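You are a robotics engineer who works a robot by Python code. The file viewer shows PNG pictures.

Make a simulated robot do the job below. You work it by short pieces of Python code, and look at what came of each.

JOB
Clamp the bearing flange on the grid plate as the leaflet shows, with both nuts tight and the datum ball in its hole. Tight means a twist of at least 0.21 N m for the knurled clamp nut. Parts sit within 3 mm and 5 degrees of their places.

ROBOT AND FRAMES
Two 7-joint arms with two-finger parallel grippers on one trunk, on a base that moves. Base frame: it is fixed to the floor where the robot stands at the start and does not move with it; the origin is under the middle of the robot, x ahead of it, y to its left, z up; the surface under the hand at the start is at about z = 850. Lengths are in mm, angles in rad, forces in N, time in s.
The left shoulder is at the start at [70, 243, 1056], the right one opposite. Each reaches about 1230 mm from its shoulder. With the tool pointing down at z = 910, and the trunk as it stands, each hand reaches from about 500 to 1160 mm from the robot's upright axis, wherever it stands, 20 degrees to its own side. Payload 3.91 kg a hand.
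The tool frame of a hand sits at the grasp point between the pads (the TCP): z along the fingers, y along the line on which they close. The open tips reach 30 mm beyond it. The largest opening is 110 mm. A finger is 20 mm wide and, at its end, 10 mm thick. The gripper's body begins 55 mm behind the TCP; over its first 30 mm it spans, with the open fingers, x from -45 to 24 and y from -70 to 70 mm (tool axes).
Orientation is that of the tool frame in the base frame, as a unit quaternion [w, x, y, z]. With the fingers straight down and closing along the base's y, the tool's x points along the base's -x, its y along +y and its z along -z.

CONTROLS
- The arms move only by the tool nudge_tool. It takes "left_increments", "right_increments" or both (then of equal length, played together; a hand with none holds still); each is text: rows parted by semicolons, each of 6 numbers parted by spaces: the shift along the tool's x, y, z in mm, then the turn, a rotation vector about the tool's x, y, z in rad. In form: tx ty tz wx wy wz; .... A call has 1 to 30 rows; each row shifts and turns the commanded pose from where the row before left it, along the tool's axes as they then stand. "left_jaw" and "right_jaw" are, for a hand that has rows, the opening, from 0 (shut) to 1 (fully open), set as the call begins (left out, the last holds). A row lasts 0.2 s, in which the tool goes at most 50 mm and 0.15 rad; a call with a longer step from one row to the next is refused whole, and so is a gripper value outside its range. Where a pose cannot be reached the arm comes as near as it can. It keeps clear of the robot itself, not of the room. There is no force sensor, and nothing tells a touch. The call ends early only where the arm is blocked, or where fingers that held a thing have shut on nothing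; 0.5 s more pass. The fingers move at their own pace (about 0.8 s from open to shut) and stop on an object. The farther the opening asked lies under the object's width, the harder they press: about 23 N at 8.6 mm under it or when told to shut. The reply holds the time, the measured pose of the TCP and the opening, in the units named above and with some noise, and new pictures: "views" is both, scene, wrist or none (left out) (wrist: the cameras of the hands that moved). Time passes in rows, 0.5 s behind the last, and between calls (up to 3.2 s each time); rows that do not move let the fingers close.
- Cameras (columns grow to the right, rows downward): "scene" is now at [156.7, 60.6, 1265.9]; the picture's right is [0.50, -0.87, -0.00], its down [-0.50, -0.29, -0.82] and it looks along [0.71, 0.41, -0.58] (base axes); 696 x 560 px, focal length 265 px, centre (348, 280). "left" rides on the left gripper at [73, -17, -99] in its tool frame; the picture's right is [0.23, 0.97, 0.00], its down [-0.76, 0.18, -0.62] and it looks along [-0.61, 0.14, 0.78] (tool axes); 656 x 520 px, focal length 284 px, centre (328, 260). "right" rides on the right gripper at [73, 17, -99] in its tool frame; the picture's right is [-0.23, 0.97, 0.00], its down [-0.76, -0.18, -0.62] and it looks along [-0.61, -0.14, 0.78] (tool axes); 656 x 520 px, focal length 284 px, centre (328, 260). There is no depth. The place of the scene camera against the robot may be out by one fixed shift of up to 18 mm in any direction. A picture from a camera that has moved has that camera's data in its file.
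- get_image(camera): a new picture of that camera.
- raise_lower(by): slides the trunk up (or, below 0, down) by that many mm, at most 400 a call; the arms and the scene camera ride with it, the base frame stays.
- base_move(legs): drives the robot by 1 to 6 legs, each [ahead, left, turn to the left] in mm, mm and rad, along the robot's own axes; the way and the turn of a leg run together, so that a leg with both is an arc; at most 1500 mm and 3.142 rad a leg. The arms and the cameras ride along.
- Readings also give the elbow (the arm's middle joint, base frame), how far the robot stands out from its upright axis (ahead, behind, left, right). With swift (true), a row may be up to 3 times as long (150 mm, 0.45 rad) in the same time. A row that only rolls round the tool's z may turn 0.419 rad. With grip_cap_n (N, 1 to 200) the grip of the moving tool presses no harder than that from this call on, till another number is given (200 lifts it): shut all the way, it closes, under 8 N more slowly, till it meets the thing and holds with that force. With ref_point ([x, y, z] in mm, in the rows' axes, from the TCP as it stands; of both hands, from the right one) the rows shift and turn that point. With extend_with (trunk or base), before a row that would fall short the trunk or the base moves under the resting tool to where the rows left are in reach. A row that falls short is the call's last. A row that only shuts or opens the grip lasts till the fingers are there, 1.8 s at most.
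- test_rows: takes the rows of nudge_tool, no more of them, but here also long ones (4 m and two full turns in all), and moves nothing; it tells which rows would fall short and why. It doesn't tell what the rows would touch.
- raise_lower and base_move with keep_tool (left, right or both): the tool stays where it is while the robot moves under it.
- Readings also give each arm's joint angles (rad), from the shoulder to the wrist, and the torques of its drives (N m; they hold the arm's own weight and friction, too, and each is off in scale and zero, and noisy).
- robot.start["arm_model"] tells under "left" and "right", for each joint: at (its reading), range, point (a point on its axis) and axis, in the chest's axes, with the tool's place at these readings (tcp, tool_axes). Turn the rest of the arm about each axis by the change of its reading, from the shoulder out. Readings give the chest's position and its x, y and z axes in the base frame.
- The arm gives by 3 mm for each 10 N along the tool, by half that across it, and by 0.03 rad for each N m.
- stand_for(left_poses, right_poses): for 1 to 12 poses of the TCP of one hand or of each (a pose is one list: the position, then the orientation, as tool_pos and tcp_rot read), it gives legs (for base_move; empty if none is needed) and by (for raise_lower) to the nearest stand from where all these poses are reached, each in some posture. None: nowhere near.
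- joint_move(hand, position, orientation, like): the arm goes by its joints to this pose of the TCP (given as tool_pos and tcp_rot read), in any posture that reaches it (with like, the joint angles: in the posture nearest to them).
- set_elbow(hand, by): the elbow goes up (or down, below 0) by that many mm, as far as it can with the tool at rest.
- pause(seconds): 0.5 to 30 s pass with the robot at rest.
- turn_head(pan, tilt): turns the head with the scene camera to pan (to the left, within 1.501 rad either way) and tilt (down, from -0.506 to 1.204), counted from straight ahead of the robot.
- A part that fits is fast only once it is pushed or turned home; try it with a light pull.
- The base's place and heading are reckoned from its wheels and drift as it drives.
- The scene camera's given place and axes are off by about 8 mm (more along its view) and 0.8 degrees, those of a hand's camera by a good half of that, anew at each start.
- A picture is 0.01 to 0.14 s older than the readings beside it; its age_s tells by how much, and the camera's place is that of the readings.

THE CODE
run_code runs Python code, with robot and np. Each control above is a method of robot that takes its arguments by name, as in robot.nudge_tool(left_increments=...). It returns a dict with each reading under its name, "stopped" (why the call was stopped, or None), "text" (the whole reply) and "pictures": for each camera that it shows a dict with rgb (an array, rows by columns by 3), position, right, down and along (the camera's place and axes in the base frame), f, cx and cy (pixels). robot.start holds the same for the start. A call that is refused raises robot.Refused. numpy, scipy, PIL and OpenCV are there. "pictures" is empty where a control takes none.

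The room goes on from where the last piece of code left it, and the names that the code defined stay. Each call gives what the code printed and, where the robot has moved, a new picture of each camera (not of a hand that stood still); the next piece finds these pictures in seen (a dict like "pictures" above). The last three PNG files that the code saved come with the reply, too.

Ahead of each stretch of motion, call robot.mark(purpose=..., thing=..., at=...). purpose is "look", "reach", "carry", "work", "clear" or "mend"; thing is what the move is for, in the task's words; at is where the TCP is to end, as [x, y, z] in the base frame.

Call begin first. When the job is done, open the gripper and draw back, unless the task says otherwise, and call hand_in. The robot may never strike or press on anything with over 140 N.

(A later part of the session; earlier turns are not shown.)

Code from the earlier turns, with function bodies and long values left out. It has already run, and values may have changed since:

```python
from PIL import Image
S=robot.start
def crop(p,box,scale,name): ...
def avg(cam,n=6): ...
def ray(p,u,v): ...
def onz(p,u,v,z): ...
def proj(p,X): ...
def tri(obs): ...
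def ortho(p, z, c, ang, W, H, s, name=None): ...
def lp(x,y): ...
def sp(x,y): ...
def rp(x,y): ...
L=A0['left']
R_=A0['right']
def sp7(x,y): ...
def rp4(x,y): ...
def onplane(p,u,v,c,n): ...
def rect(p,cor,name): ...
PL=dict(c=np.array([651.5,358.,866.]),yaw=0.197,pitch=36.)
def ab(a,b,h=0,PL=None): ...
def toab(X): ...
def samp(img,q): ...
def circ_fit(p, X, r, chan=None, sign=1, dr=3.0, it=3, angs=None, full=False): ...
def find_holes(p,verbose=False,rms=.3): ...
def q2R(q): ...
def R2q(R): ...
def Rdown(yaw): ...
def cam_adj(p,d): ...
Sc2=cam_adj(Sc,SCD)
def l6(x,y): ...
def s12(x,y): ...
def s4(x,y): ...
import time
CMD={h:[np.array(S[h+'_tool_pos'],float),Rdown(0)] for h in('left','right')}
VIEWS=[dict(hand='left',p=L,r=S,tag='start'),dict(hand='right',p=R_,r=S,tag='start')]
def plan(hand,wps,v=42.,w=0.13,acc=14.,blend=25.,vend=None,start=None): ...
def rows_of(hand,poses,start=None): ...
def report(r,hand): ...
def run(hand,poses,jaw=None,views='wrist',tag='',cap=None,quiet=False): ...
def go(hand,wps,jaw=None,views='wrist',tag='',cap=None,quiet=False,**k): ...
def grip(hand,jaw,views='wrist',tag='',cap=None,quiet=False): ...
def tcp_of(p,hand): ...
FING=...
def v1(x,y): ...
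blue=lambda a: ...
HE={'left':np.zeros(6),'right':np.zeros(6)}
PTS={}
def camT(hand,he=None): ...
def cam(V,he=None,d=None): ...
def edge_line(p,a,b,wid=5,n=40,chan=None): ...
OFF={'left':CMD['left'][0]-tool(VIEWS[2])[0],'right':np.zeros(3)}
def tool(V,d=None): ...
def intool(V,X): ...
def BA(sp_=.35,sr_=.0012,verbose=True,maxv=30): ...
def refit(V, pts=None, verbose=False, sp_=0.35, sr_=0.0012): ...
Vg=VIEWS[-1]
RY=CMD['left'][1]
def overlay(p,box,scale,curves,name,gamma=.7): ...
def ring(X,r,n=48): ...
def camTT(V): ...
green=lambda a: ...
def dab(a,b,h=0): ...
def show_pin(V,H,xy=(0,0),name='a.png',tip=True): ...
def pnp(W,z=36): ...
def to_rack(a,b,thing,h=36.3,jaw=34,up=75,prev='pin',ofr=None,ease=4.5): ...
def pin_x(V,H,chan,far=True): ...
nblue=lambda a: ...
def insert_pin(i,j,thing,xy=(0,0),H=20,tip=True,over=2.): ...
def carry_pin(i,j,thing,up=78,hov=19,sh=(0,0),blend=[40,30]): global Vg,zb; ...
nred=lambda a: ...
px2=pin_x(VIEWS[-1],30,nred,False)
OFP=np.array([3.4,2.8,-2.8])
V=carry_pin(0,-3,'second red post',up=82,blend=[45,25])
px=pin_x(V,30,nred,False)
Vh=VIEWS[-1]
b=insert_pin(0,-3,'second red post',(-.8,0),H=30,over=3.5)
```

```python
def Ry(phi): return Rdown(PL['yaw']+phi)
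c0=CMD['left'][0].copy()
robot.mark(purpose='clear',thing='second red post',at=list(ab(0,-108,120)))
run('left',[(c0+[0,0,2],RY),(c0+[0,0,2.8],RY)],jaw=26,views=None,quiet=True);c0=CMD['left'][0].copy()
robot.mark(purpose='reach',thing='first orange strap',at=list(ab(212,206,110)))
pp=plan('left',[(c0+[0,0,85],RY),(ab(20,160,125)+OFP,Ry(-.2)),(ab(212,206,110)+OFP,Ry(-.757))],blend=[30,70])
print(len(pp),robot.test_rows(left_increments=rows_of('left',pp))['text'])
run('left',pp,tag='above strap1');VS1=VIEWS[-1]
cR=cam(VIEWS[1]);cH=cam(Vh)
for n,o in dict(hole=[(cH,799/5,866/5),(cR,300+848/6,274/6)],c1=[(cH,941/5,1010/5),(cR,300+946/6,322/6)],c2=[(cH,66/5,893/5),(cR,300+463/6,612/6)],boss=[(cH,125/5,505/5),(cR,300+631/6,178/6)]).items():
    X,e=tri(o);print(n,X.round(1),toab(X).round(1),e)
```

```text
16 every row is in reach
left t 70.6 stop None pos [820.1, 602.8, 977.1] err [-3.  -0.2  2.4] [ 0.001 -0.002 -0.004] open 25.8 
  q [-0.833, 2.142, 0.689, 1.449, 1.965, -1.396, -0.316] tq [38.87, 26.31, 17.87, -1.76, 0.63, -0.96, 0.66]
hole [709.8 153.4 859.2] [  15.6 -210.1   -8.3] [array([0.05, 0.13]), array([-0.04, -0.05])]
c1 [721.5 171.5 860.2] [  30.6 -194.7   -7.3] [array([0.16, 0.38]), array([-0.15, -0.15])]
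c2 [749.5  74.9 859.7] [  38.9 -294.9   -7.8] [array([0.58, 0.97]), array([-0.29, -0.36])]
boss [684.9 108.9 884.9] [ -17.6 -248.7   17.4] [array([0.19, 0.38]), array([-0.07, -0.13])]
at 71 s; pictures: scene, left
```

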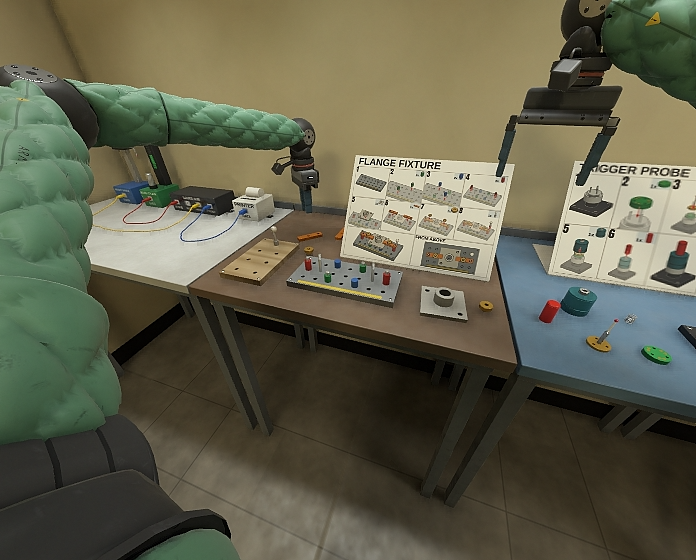

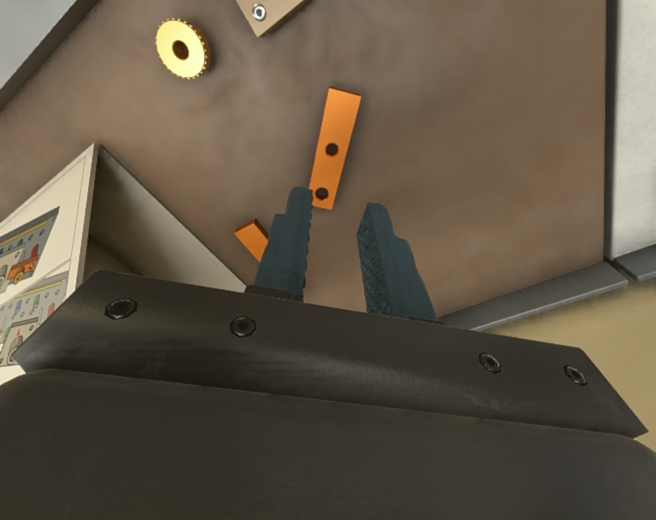

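```python
phiF=0.083-np.pi/2
robot.mark(purpose='reach',thing='bearing flange',at=list(ab(-17.6,-248.7,27)))
pp=plan('right',[(ab(-17.6,-248.7,95),Ry(phiF))])
print(len(pp),robot.test_rows(right_increments=rows_of('right',pp+[(ab(-17.6,-248.7,27),Ry(phiF)),(ab(-17.6,-248.7,120),Ry(phiF)),(ab(0,0,120),Ry(0)),(ab(0,0,60),Ry(0))]))['text'])
run('right',pp,jaw=66,tag='above flange');VF=VIEWS[-1]
def two(p,b1,b2,s,name,g=.6):
    ims=[np.array(Image.fromarray(p['rgb']).crop(b).resize(((b[2]-b[0])*s,(b[3]-b[1])*s),Image.BICUBIC).point(lambda x:255*(x/255)**g)) for b in(b1,b2)]
    Image.fromarray(np.hstack(ims)).save(name)
two(R_,(180,205,260,285),(420,150,500,230),9,'a.png')
```

```text
13 every row is in reach
right t 74.3 stop None pos [682.3, 107.4, 964.3] err [-2.6 -1.6  1.8] [-0.006  0.002  0.004] open 66.3 
  q [1.798, 0.342, -1.632, 1.812, -1.367, 1.534, -0.396] tq [48.48, -0.87, 23.45, 1.19, 0.65, -0.16, -0.11]
at 74 s; pictures: scene, right, a.png
```

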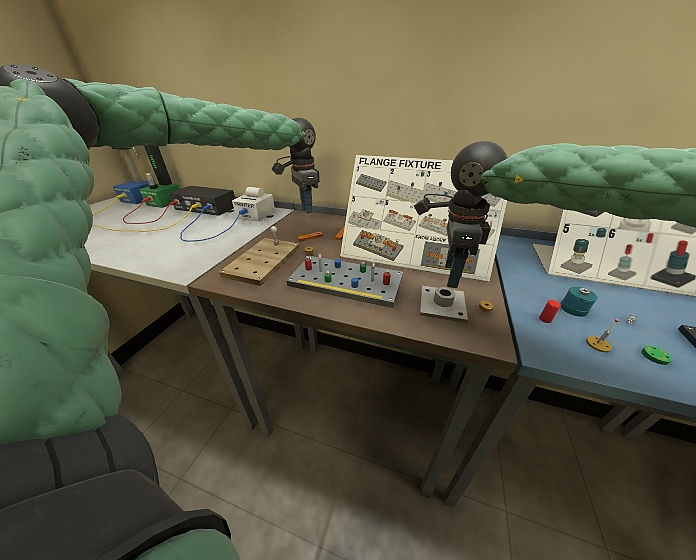

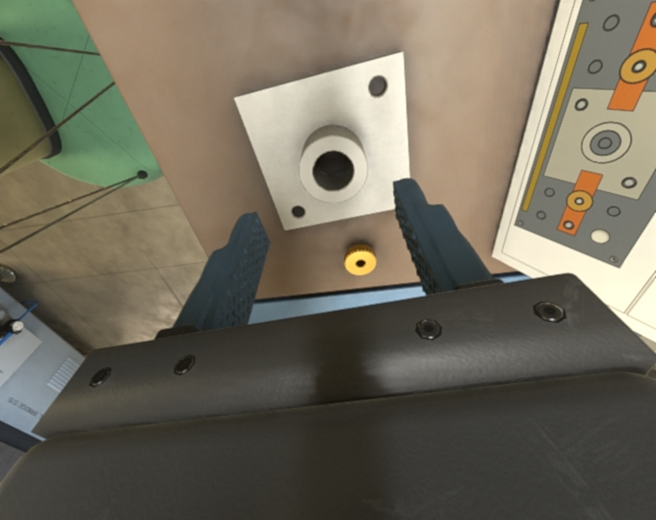

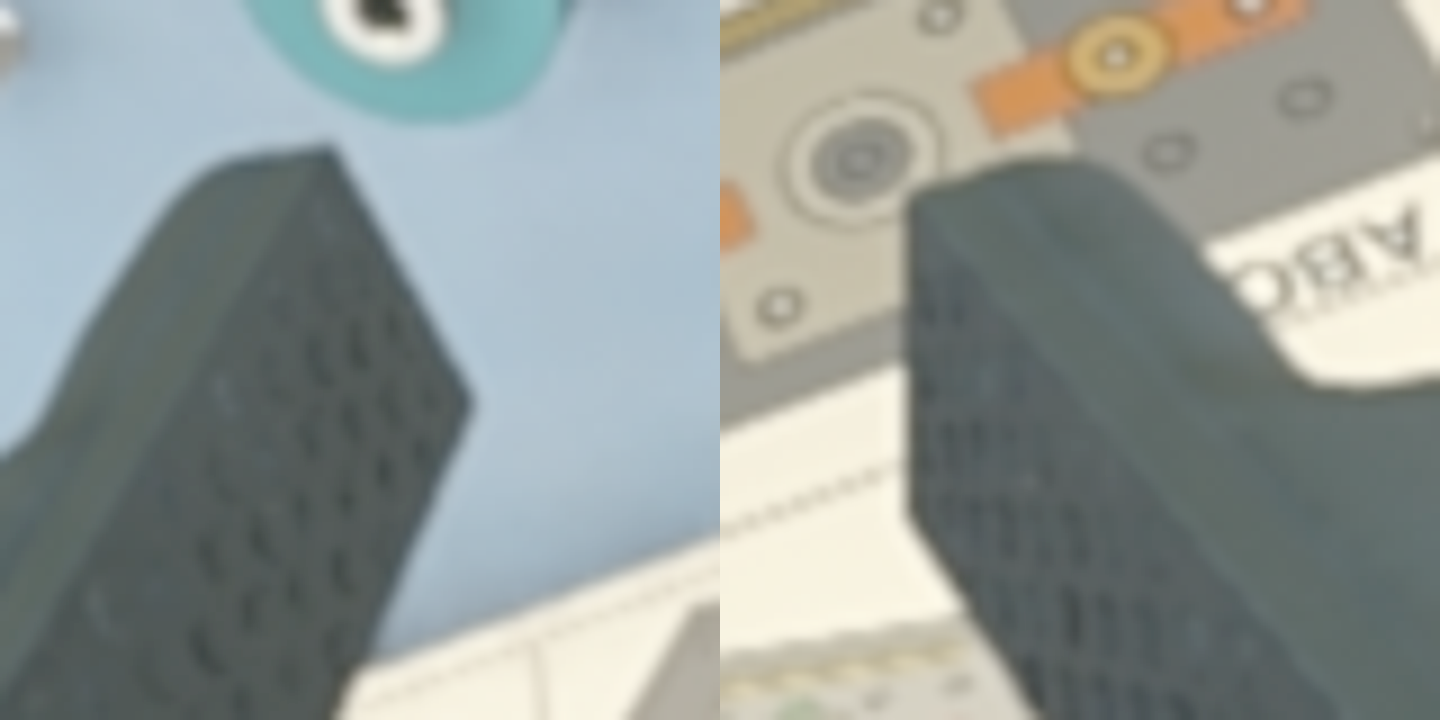

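```python
def line_fit(p,a,b,wid=3,t0=.08,t1=.92,chan=None):
    a=np.array(a,float);b=np.array(b,float);E,_,_=edge_line(p,a+(b-a)*t0,a+(b-a)*t1,wid,30,chan)
    for k in range(2):
        m=E.mean(0);n=np.linalg.svd(E-m)[2][1];d=(E-m)@n;E=E[np.abs(d)<max(2*d.std(),.1)]
    return np.r_[n,-n@m]
def isect(l1,l2): x=np.cross(l1,l2);return x[:2]/x[2]
def corner(p,c,a,b,**k): return isect(line_fit(p,c,a,**k),line_fit(p,c,b,**k))
p=VF['p']
VF['pts']=dict(fc1=corner(p,(402.5,52),(235,98),(409,170)),fc4=corner(p,(235,98),(402.5,52),(285,230)),fc3=corner(p,(285,230),(235,98),(390,210)))
VIEWS[1]['pts']=dict(fc1=corner(R_,(457.7,53.7),(446,2),(377,102)),fc2=corner(R_,(377,102),(457.7,53.7),(338,5)),fc3=(300+225/6,28/6))
Vh['pts']=dict(fc1=corner(Vh['p'],(188.2,202),(156,2),(13,178.6)),fc2=corner(Vh['p'],(13.2,178.6),(188.2,202),(2,160)))
for W in(VF,VIEWS[1],Vh):
    for n,X,rr in(('fh1',ab(15.6,-210.1,-8),5.3),('fh2',ab(-50.5,-287.6,-8),5.3),('boss',ab(-17.6,-248.7,17.4),13),('nut2',ab(-3.5,-343,-1),3.7)):
        if W is Vh and n in('fh2','nut2','boss'): continue
        f=circ_fit(cam(W),X,rr,it=6,dr=3.2);print(W['tag'][:12],n,toab(f['X']).round(1),round(f['r'],2),round(f['rms'],2));W['pts'][n]=f['uv']
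FING['right']=[((1,-55),(180+333/9,205+144/9)),((-1,-55),(180+477/9,205+403/9)),((1,55),(420+(906-720)/9,150+196/9)),((-1,55),(420+(908-720)/9,150+519/9))]
two(p,(220,195,300,275),(370,160,450,240),9,'a.png')
t0=time.time();BA();print(time.time()-t0)
for n in PTS: print(n,PTS[n].round(1),toab(PTS[n]).round(1))
print(intool(VF,PTS['boss']),proj(camT('right'),[[9.6,-34,30],[-9.6,-34,30],[9.6,34,30],[-9.6,34,30]]))
```

```text
above flange fh1 [  15.9 -207.3   -8. ] 5.71 0.06
above flange fh2 [ -50.4 -285.5   -8. ] 5.34 0.07
above flange boss [ -17.1 -246.7   17.4] 13.14 0.11
above flange nut2 [  -4.8 -340.9   -1. ] 4.13 0.11
start fh1 [  16.  -210.1   -8. ] 5.41 0.09
start fh2 [ -50.3 -288.    -8. ] 5.51 0.08
start boss [ -17.2 -248.9   17.4] 12.99 0.08
start nut2 [  -5.  -343.4   -1. ] 4.15 0.08
hover second fh1 [  15.6 -210.    -8. ] 5.48 0.23
fing left [[0.1, -0.7], [-0.3, -0.1], [0.3, -0.1], [-0.1, -0.2], [0.1, 0.5], [-0.3, 0.4], [-0.1, 0.1]]
fing right [[0.0, -0.2], [0.0, 0.0], [0.3, -0.2], [-0.2, 0.2]]
in first red post [0.9  0.04 0.31] [-0.0003 -0.0002 -0.0006] rms 0.13 0.0
hover second red post [0.28 0.29 0.42] [ 0.0011 -0.0001  0.0003] rms 0.09 0.03
in second red post [ 0.84 -0.19  0.35] [ 0.0006 -0.0003  0.0007] rms 0.11 0.0
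above flange [-0.05 -0.54  0.09] [-0.0005  0.     -0.0004] rms 0.0 0.06
HE [-6.0363 -2.4741  2.1303  0.0047  0.0077 -0.0015 -4.2031  0.0873  2.0983  0.0002  0.0048  0.0052] 
sd [0.2451 0.1208 0.4414 0.0004 0.0006 0.0007 0.4259 0.3656 0.3983 0.0018 0.0023 0.0017] 
PL {'c': array([653.53404006, 356.45807005, 866.24659862]), 'yaw': np.float64(0.20099078490940403), 'pitch': np.float64(36.01344386042685)} [0.228 0.141 0.452 0.001] [9.4627915  0.73055754]
6.684972286224365
greenR [599.5 590.3 898. ] [ -6.3 239.9  31.8]
greenL [588.5 649.1 895.6] [ -5.3 299.7  29.4]
redR [653.9 601.4 905.7] [ 49.2 240.   39.4]
s1 [530.4 549.1 869.6] [-82.2 213.4   3.3]
s2 [508.1 659.8 869.3] [-82.  326.3   3. ]
nut [728.8 537.3 865.3] [109.8 162.2  -0.9]
blueR [546.7 579.8 887.8] [-60.1 240.1  21.6]
blueL [534.8 638.3 887.6] [-60.  299.9  21.3]
fc1 [722.3 172.  858.6] [  30.6 -194.5   -7.6]
fc2 [750.   75.1 858.1] [  38.4 -295.    -8.1]
fc3 [649.   46.4 858.1] [ -66.3 -302.9   -8.2]
fh1 [710.6 154.  858.2] [  15.5 -209.8   -8.1]
fh2 [660.9  64.9 858. ] [ -51.  -287.1   -8.3]
boss [685.9 109.5 884.3] [ -17.6 -248.5   18. ]
nut2 [716.1  19.3 864.2] [  -5.9 -342.8   -2. ]
[ 1.97478478  4.45375228 79.47584648] [[256.60235393 211.84286548]
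 [270.1702706  242.50405547]
 [392.99120948 181.87569804]
 [396.55830289 217.02614134]]
at 74 s; pictures: a.png
```

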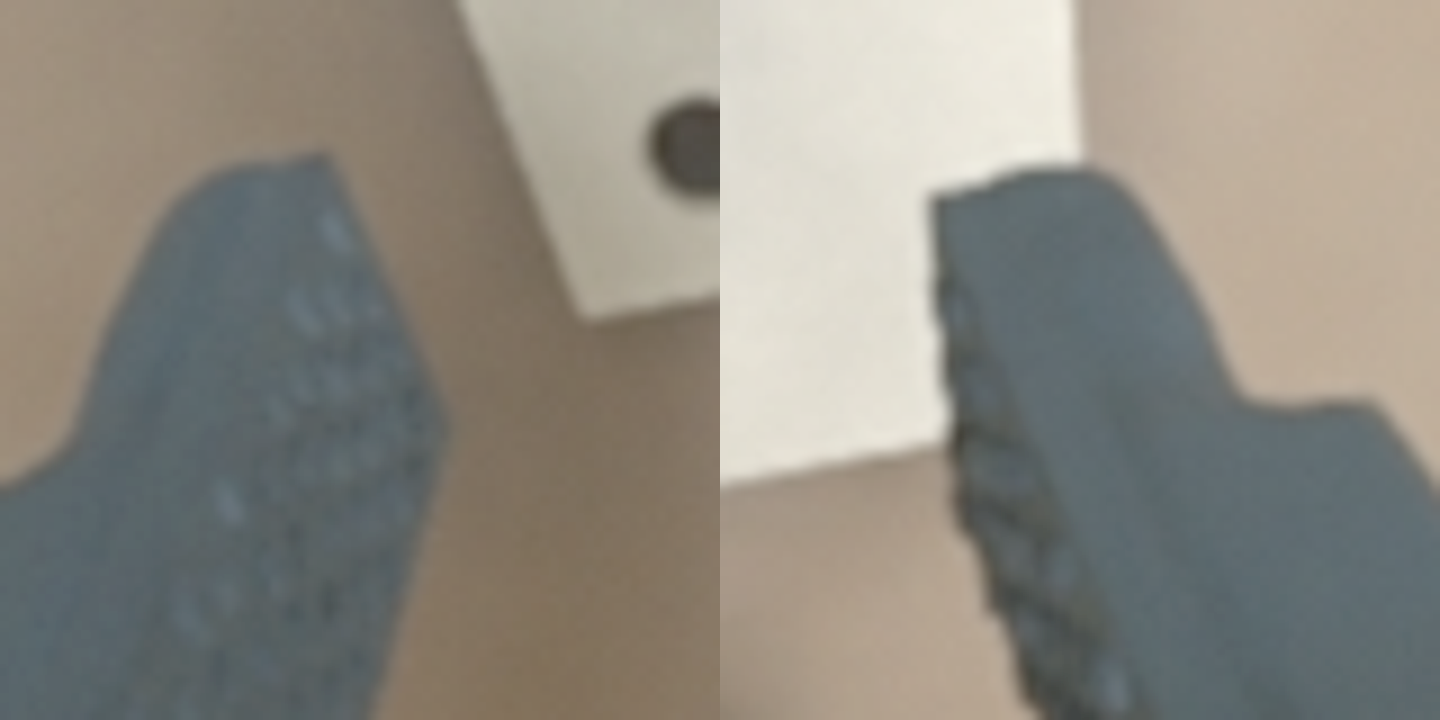

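```python
FING['right']+=[((1,-33.1),(256.4,212.)),((-1,-33.1),(270.2,242.5)),((1,33.1),(393.1,181.8))]
OFF['right']=CMD['right'][0]-tool(VF)[0];print(OFF['right'])
tg=ab(-17.6,-248.5,26.5)+OFF['right'];RF=Ry(0.075-np.pi/2-.003)
go('right',[(tg+[0,0,35],RF),(tg,RF)],acc=10,tag='at flange');V=VIEWS[-1]
def fl_pts(V):
    V['pts']={}
    for n,rr in(('fh1',5.5),('boss',13)):
        f=circ_fit(cam(V),PTS[n],rr,it=6);V['pts'][n]=f['uv'];print(n,(f['X']-PTS[n]).round(2),round(f['r'],2),round(f['rms'],2))
    refit(V);print('boss in tool',intool(V,PTS['boss']).round(2),'hole',intool(V,PTS['fh1']).round(2))
fl_pts(V);e=intool(V,PTS['boss']);assert np.abs(e[:2]).max()<2.5
run('right',[(CMD['right'][0]+RF@[e[0],e[1],0],RF)]*2,jaw=0,tag='grip flange');VFg=VIEWS[-1];fl_pts(VFg)
```

```text
[ 2.56584317  2.18699126 -1.30725434]
right t 75.7 stop None pos [684.9, 109.5, 891.8] err [-3.6 -2.1  0.4] [ 0.    -0.003  0.004] open 66.3 
  q [1.724, 0.335, -1.682, 1.82, -1.457, 1.473, -0.375] tq [50.05, -0.52, 23.44, 1.92, 0.43, -0.14, -0.35]
fh1 [0.08 0.64 0.  ] 5.62 0.1
boss [0.08 0.3  0.  ] 13.15 0.18
refit 2 [-0.06 -0.58 -0.25] [-0.0003 -0.0001 -0.0003] rms 0.16 cmd-true [ 3.2   1.59 -0.05]
boss in tool [-0.71  0.4   7.22] hole [35.44 36.27 33.39]
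right t 76.7 stop None pos [685.7, 108.7, 892.5] err [-3.3 -2.4  1.1] [-0.004 -0.002  0.004] open 43.6 
  q [1.724, 0.335, -1.682, 1.819, -1.456, 1.475, -0.377] tq [49.18, -2.13, 23.19, 1.74, 0.92, -0.12, -0.32]
fh1 [-0.25  0.52  0.  ] 5.65 0.13
boss [-0.11  0.07  0.  ] 13.19 0.2
refit 2 [ 0.18 -0.42 -0.27] [-0.0002 -0.0004 -0.0008] rms 0.25 cmd-true [ 3.16  1.8  -0.7 ]
boss in tool [0.23 0.03 7.86] hole [36.47 35.95 33.85]
at 77 s; pictures: scene, right
```

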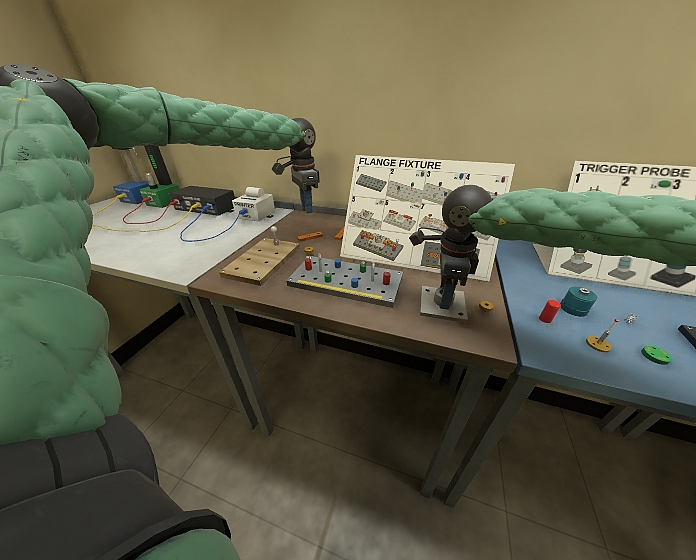

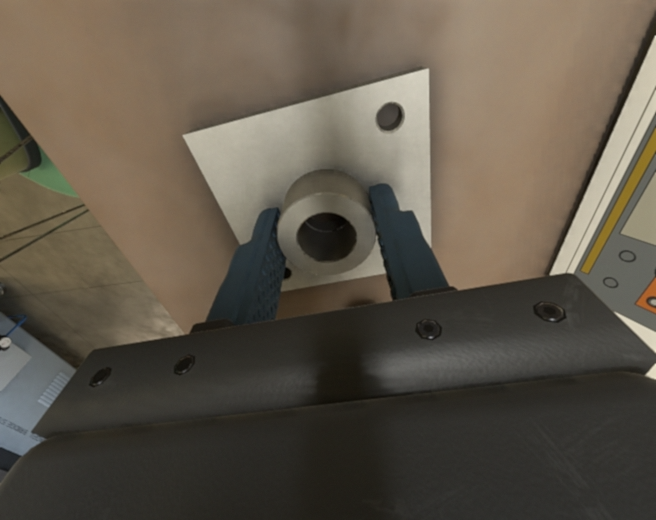

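```python
c0=CMD['right'][0].copy();OFF['right']=np.array([3.1,1.9,-.7])
robot.mark(purpose='carry',thing='bearing flange',at=list(ab(0,0,64.5)))
R0=Ry(-.003)
go('right',[(c0+[0,0,100],RF),(ab(0,0,126)+OFF['right'],R0),(ab(0,0,82)+OFF['right'],R0)],blend=[40,22],tag='hover flange');V=VIEWS[-1]
pnp(V,43.8);print(V['holes'].keys())
crop(V['p'],(60,30,620,330),2.5,'a.png')
```

```text
right t 80.7 stop None pos [653.6, 357.2, 948.8] err [-3.  -1.2  1.3] [-0.004  0.002 -0.002] open 43.6 
  q [1.71, -0.106, -1.552, 1.445, -1.442, 1.59, -1.784] tq [51.36, 2.47, 25.27, 1.36, 0.61, -0.15, -0.38]
  PNP hover flange 5 [ 0.37  0.53 37.65] [-0.0043  0.0014 -0.0024] cmd-true [ 2.78  1.12 -0.15] [10.8, 7.1, 1055.6]
dict_keys([(-1, -3), (-1, 2), (-1, 3), (1, 2), (1, 3)])
at 81 s; pictures: scene, right, a.png
```

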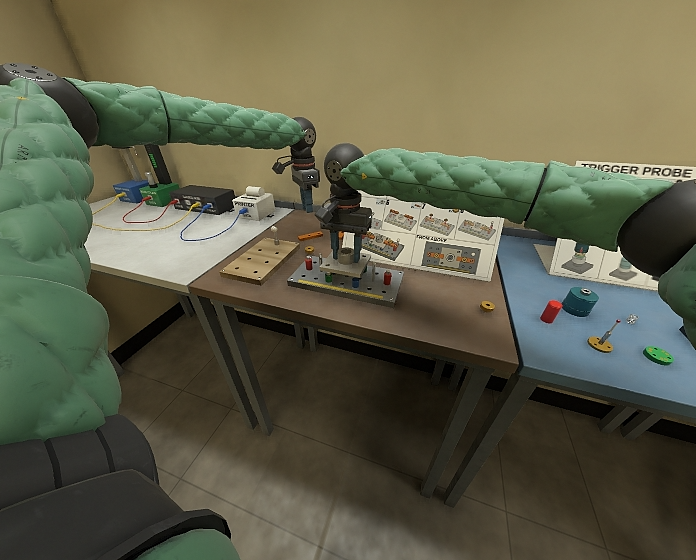

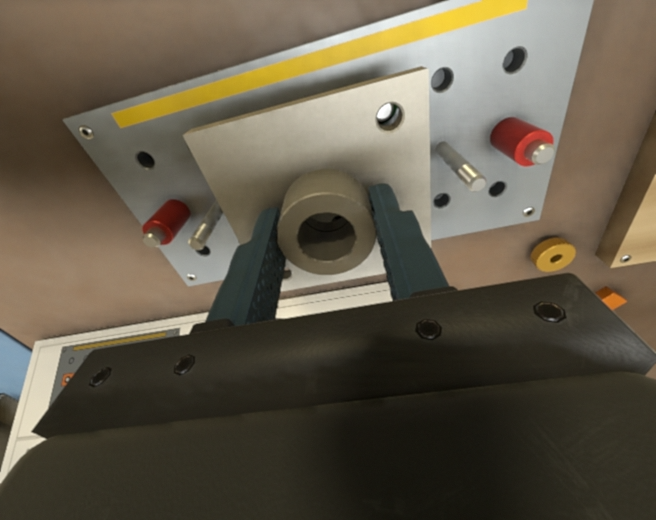

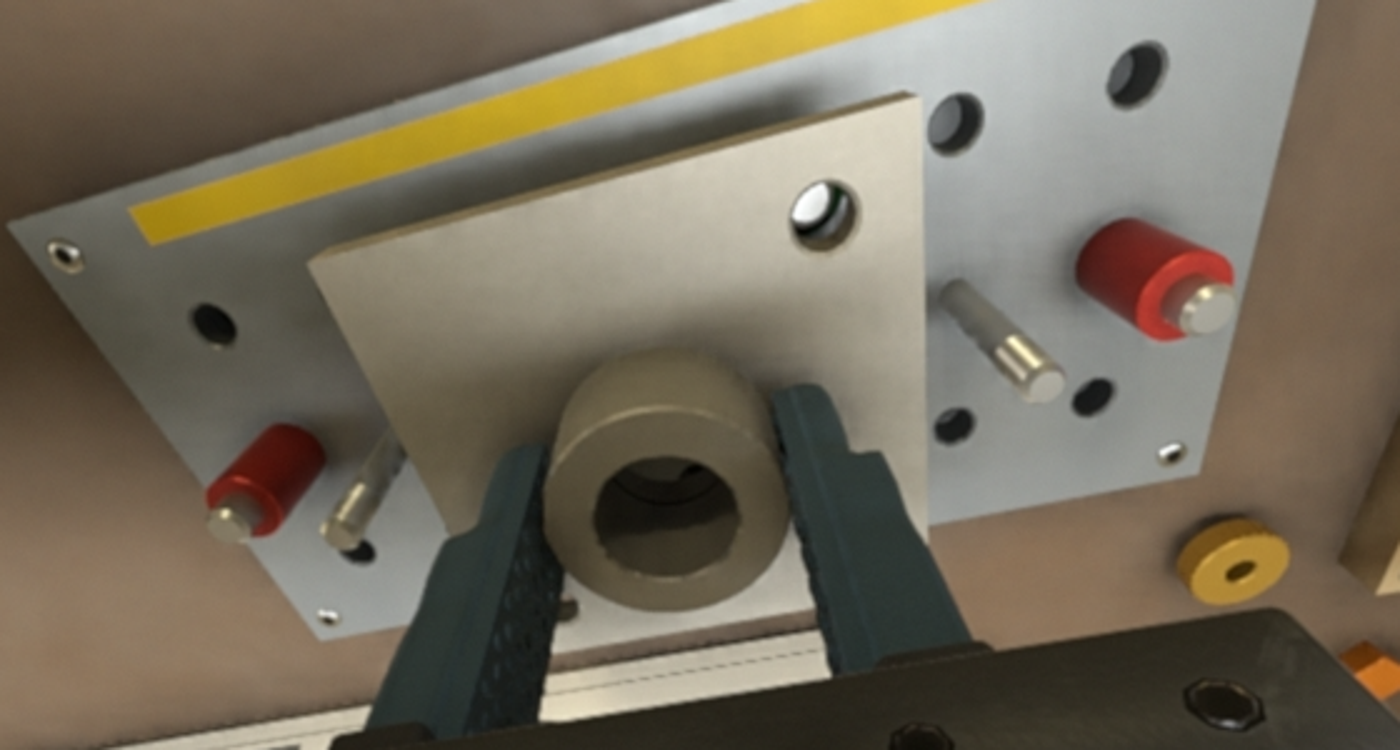

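```python
cT=camTT(V);zf=33.85
f=circ_fit(cT,[36.4,36,zf],5.6,it=5,dr=2);print(f['X'],f['r'],f['rms'])
cg=camTT(VFg);f0=circ_fit(cg,[36.4,36,zf],5.6,it=5,dr=2);print(f0['X'],f0['r'],f0['rms'])
t,Rt=tool(V)
for W in(VFg,V):
    for nm,a,b in(('right',(428.5,72),(431,200)),('left',(184,138),(236,238))):
        E,_,_=edge_line(W['p'],a,b,2.5,30);XX=np.array([onz(cT,*e,zf) for e in E]);co=np.polyfit(XX[:,0],XX[:,1],1);print(W['tag'],nm,co.round(4),np.std(XX[:,1]-np.polyval(co,XX[:,0])).round(2))
print('near hole',toab(t+Rt@(f0['X']+[0,0,10])),'centre',toab(t+Rt@[.23,.03,zf+10]))
overlay(cam(V),(360,85,420,145),12,[ring(ab(-36,36,29),3.7),t+ring(f0['X'],5.6)@Rt.T,t+ring(f0['X']+[0,0,9],5.3)@Rt.T],'a.png');
```

```text
[36.98620426 35.66798659 33.85      ] 5.647515634661616 0.1846289074470269
[36.64089808 35.91588052 33.85      ] 5.627575166810818 0.15117567781630148
grip flange right [ 0.0025 52.0256] 0.03
grip flange left [ -0.003  -52.5468] 0.02
hover flange right [ 0.0032 52.0367] 0.27
hover flange left [  0.0189 -53.2645] 0.34
near hole [-36.07261465  36.64304715  37.5423864 ] centre [ 0.14373318  0.56088784 37.60442704]
at 81 s; pictures: a.png
```

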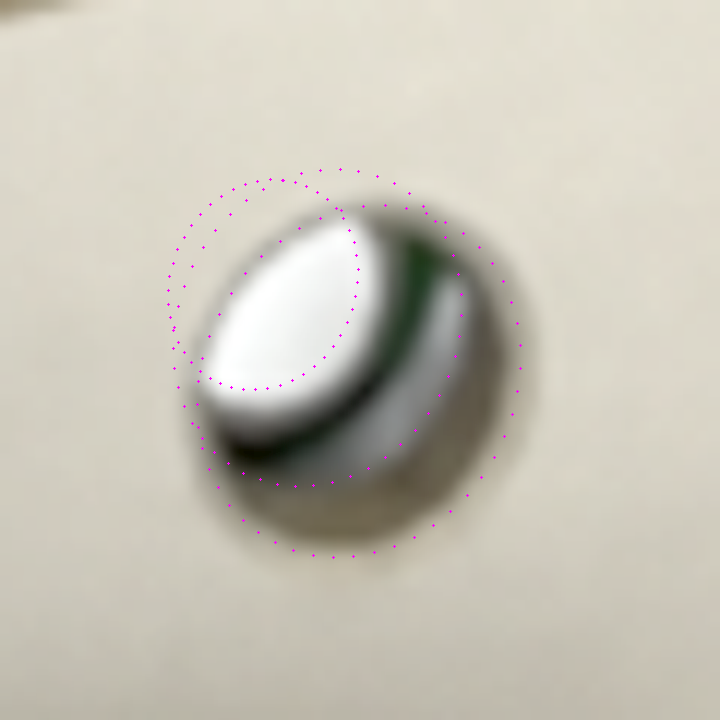

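```python
c0=CMD['right'][0].copy()
go('right',[(c0+dab(0,-.4,-5),None),(c0+dab(0,-.4,-20),None)],v=5,acc=4,blend=3,tag='in flange');V=VIEWS[-1];pnp(V,43.8)
f=circ_fit(camTT(V),[0,0,7.86],13,it=5,dr=2);print(f['X'],f['r'],f['rms'])
crop(V['p'],(160,50,480,310),4,'a.png')
s_=avg('scene',3);crop(s_,(280,230,410,320),10,'b.png')
```

```text
right t 82.0 stop None pos [655.3, 357.0, 929.7] err [-1.4 -1.   2.2] [-0.001  0.008  0.002] open 43.7 
  q [1.691, -0.106, -1.564, 1.449, -1.454, 1.576, -1.787] tq [48.89, 3.46, 23.86, 0.06, 0.18, 0.18, -0.25]
  PNP in flange 4 [ 0.65 -0.37 20.17] [-0.0023  0.011   0.0006] cmd-true [ 1.99  1.64 -2.66] [10.9, 6.8, 1055.6]
[ 0.26199065 -0.09586285  7.86      ] 12.922324933631037 0.20553136257682475
at 82 s; pictures: scene, right, a.png, b.png
```

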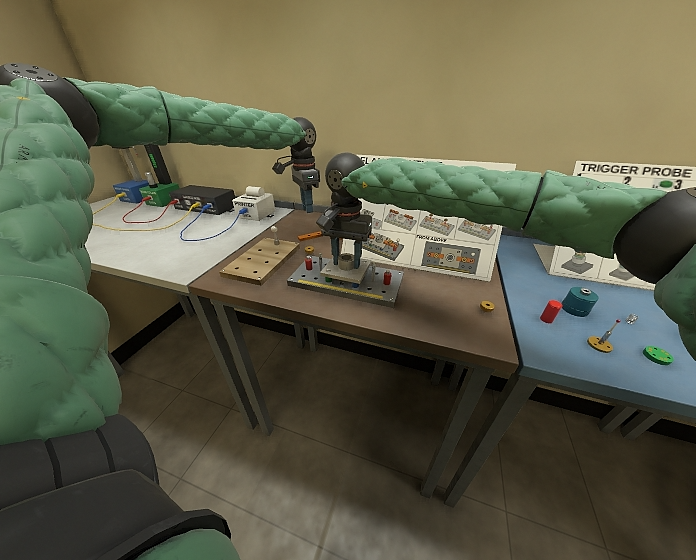

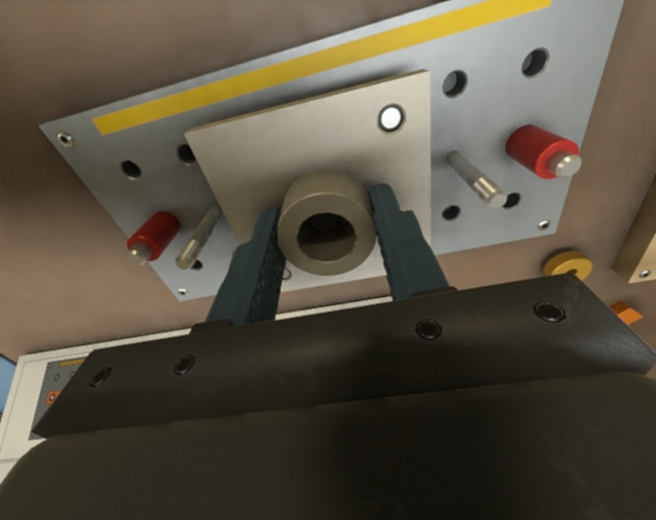

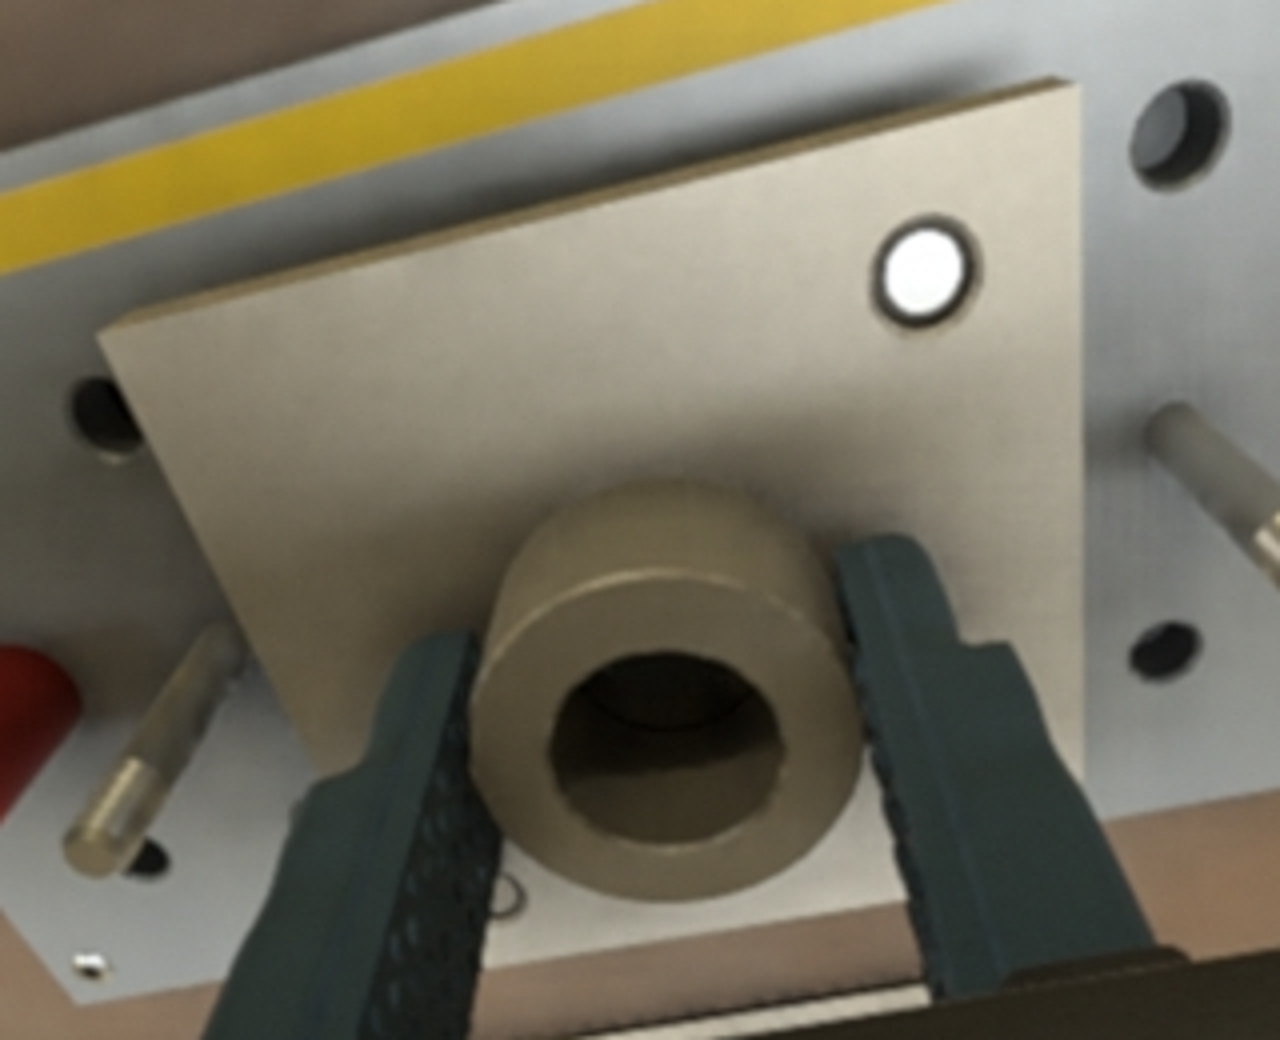

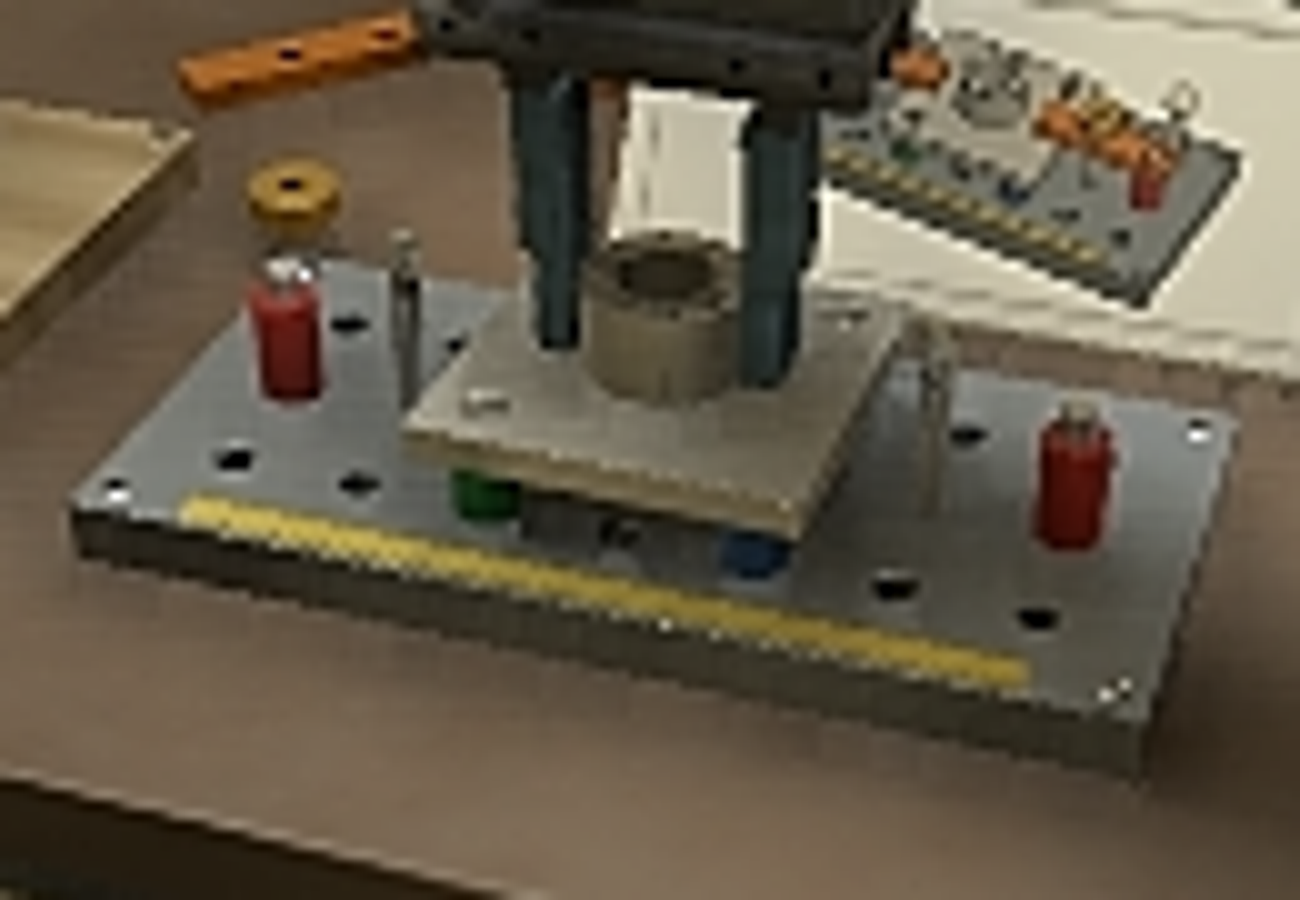

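```python
c0=CMD['right'][0].copy()
robot.mark(purpose='clear',thing='bearing flange',at=list(ab(0,0,125)))
run('right',[(c0+[0,0,1.5],R0),(c0+[0,0,2],R0)],jaw=54,views=None,quiet=True)
robot.mark(purpose='reach',thing='right knurled clamp nut',at=list(ab(-5.9,-342.8,90)))
pp=plan('right',[(ab(0,0,125)+OFF['right'],R0),(ab(-4,-180,125)+OFF['right'],Ry(.45)),(ab(-5.9,-342.8,90)+OFF['right'],Ry(.85))],blend=[25,60])
print(robot.test_rows(right_increments=rows_of('right',pp))['text'])
run('right',pp,tag='above nut2');VN2=VIEWS[-1]
crop(VS1['p'],(140,0,400,280),4,'a.png');crop(L,(205,215,315,305),10,'b.png')
```

```text
every row is in reach
right t 86.1 stop None pos [717.8, 18.5, 958.3] err [-1.5 -2.8  2.8] [ 0.004 -0.002 -0.001] open 53.8 
  q [1.669, 0.487, -1.499, 1.833, -1.466, 1.655, -2.838] tq [48.41, -2.22, 23.55, 1.83, 0.24, -0.21, -0.31]
at 86 s; pictures: scene, right, a.png, b.png
```

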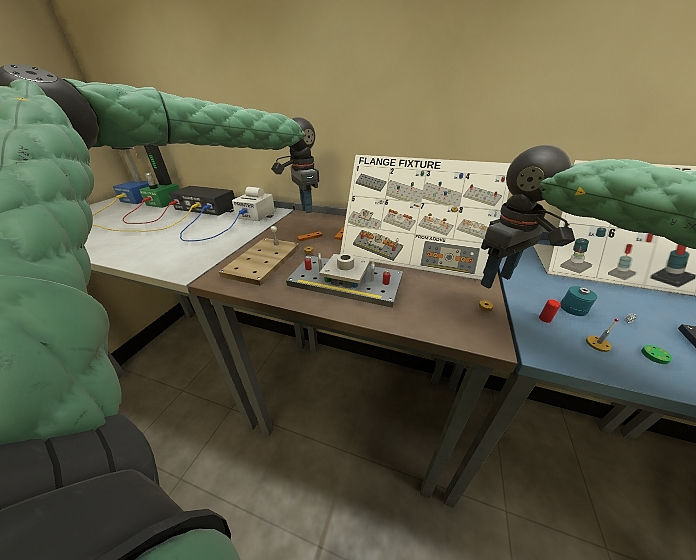

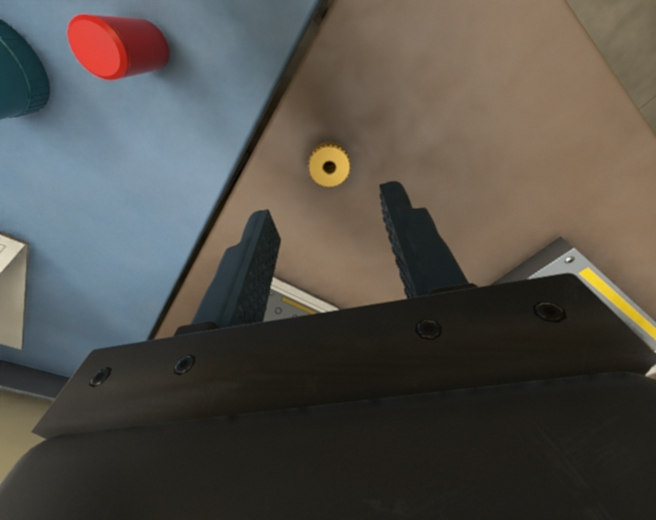

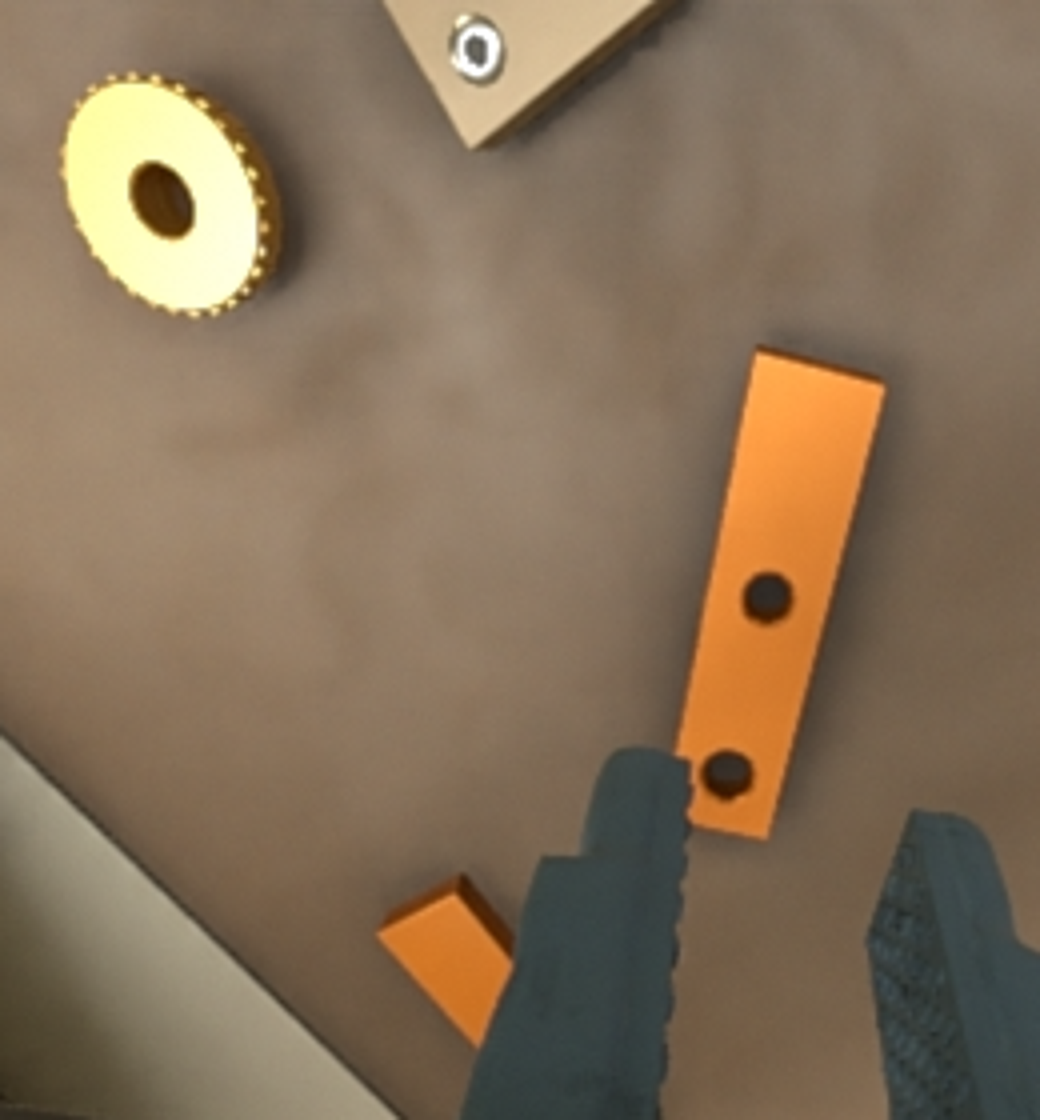

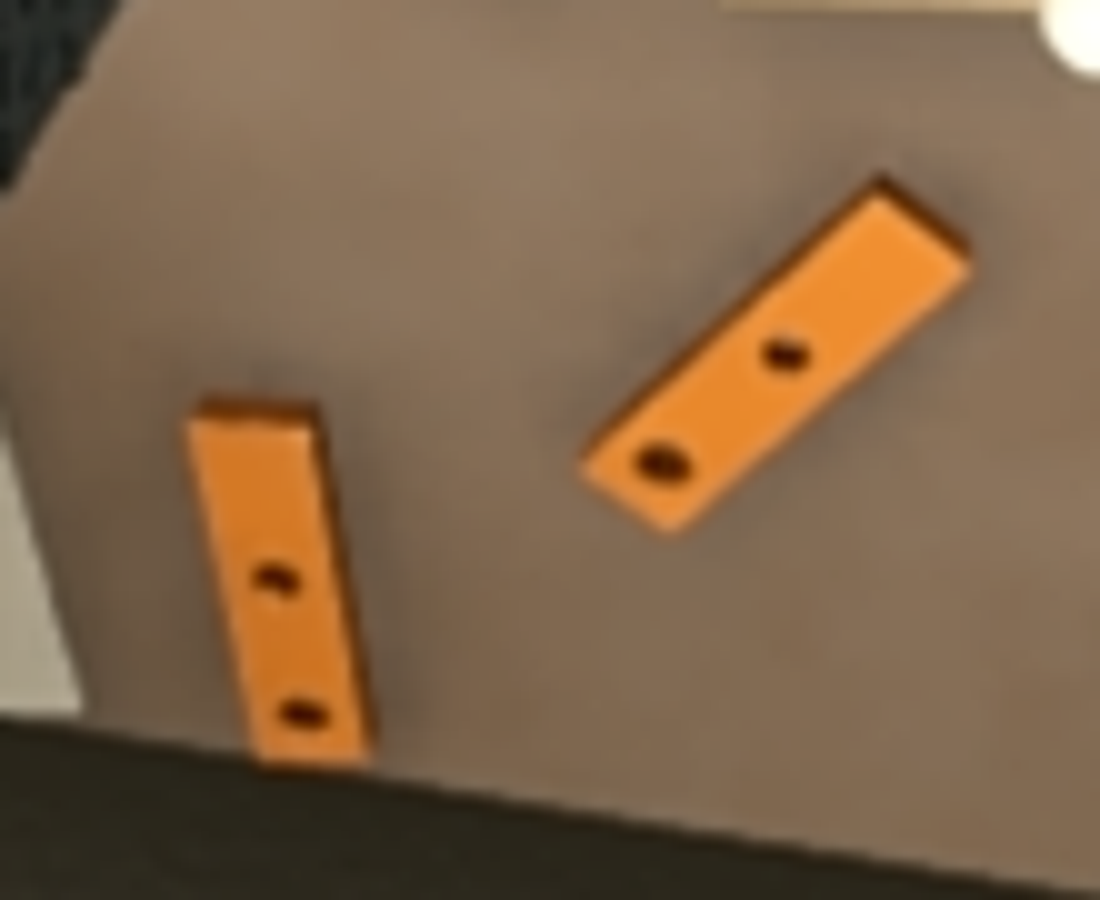

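```python
def vs(x,y): return (140+x/4,y/4)
def l10(x,y): return (205+x/10,215+y/10)
VS1['pts']=dict(nut=vs(162,200),s3=vs(476,49),A1=vs(756,352),A2=vs(886,387),A3=vs(768,840),B1=vs(376,935),B2=vs(456,893),Ah1=vs(768,598),Ah2=vs(727,775))
VIEWS[0]['pts'].update(s3=l6(158,1024)[1:],A1=l10(877,191),A2=l10(974,267),A3=l10(671,538),B1=l10(186,420),B2=l10(310,426),Ah1=l10(786,355),Ah2=l10(663,463))
BA(verbose=False,maxv=60);print(HE,PL,VS1['d'])
for n in['nut','s3','A1','A2','A3','B1','B2','Ah1','Ah2','fc1','fh1','nut2']: print(n,toab(PTS[n]).round(1))
zs=np.mean([PTS[n][2] for n in['A1','A2','A3','B1','B2','Ah1','Ah2']]);print(zs)
for n,rr in(('Ah1',4.5),('Ah2',5.5)):
    f=circ_fit(cam(VS1),np.r_[PTS[n][:2],zs],rr,it=5,dr=2.5);print(toab(f['X']).round(2),f['r'],f['rms'])
c0_=cam(VIEWS[0])
for q in[(276,579),(303,713)]: print(toab(onz(c0_,*l10(*q),zs)).round(1))
for uv in[(100,143.5),(140,183),(240,278)]: print('leaflet side',toab(onz(cam(VS1),*uv,zs-10)).round(1))
print(toab(onz(c0_,*l10(85,710),zs-10)))
print('strap2 bottom corner',[toab(onz(cam(VS1),*vs(464,872),zs-k)).round(1) for k in(8,10)],toab(onz(cam(VS1),*vs(456,893),zs)).round(1))
# gripper body width, from its own camera
for uv in[(95,270),(13,355),(584,348),(648,432)]: print(onplane(camT('left'),*uv,np.array([24.,0,0]),np.array([1.,0,0])).round(1))
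tR=np.array(S['right_tool_pos'])
overlay(Sc2,(480,0,650,190),6,[np.array([tR+[-x,y,-z] for z in np.arange(-120,31,5)]) for x in(24,) for y in(-60,60)]+[np.array([tR+[0,y,-z] for z in np.arange(-60,31,5)]) for y in(-70,70)],'a.png');
```

```text
{'left': array([-6.06604191, -2.43595127,  2.2384466 ,  0.00466407,  0.00754575, -0.0013648 ]), 'right': array([-4.57672708,  0.1382187 ,  2.31062008,  0.00033832,  0.00605965,  0.00627137])} {'c': array([653.57045153, 356.5124916 , 866.16463803]), 'yaw': np.float64(0.2009106125492394), 'pitch': np.float64(36.01816157038466)} [-0.24213019  0.06029123 -0.21639394  0.0004117   0.00040854 -0.00017848]
nut [111.  161.7  -2.3]
s3 [121.8 213.    0.7]
A1 [173.5 227.3 -10.7]
A2 [188.9 243.6 -10.5]
A3 [250.7 184.9  -6.7]
B1 [227.7  96.   -9.4]
B2 [228.3 118.8  -9.3]
Ah1 [208.3 209.4  -8.8]
Ah2 [235.  184.3  -9.9]
fc1 [  30.6 -194.4   -7.7]
fh1 [  15.5 -209.7   -8.1]
nut2 [  -6.1 -342.7   -2.2]
856.841568376354
[208.5  209.31  -9.32] 4.7491246519698045 0.1255119758304351
[234.82 184.58  -9.32] 5.433217539343903 0.13451403513280782
[265.8 106.4  -9.3]
[301.5 105.5  -9.3]
leaflet side [116.9  56.7 -19.3]
leaflet side [153.3  55.8 -19.3]
leaflet side [277.   56.5 -19.3]
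[311.70043504  56.23478718 -19.32306965]
strap2 bottom corner [array([227.9, 119.2, -17.3]), array([228.6, 118.1, -19.3])] [228.4 118.6  -9.3]
[ 24.  -53.8 -56.5]
[ 24.  -53.5 -74.4]
[ 24.   53.2 -56.1]
[ 24.   52.  -74.5]
at 86 s; pictures: a.png
```

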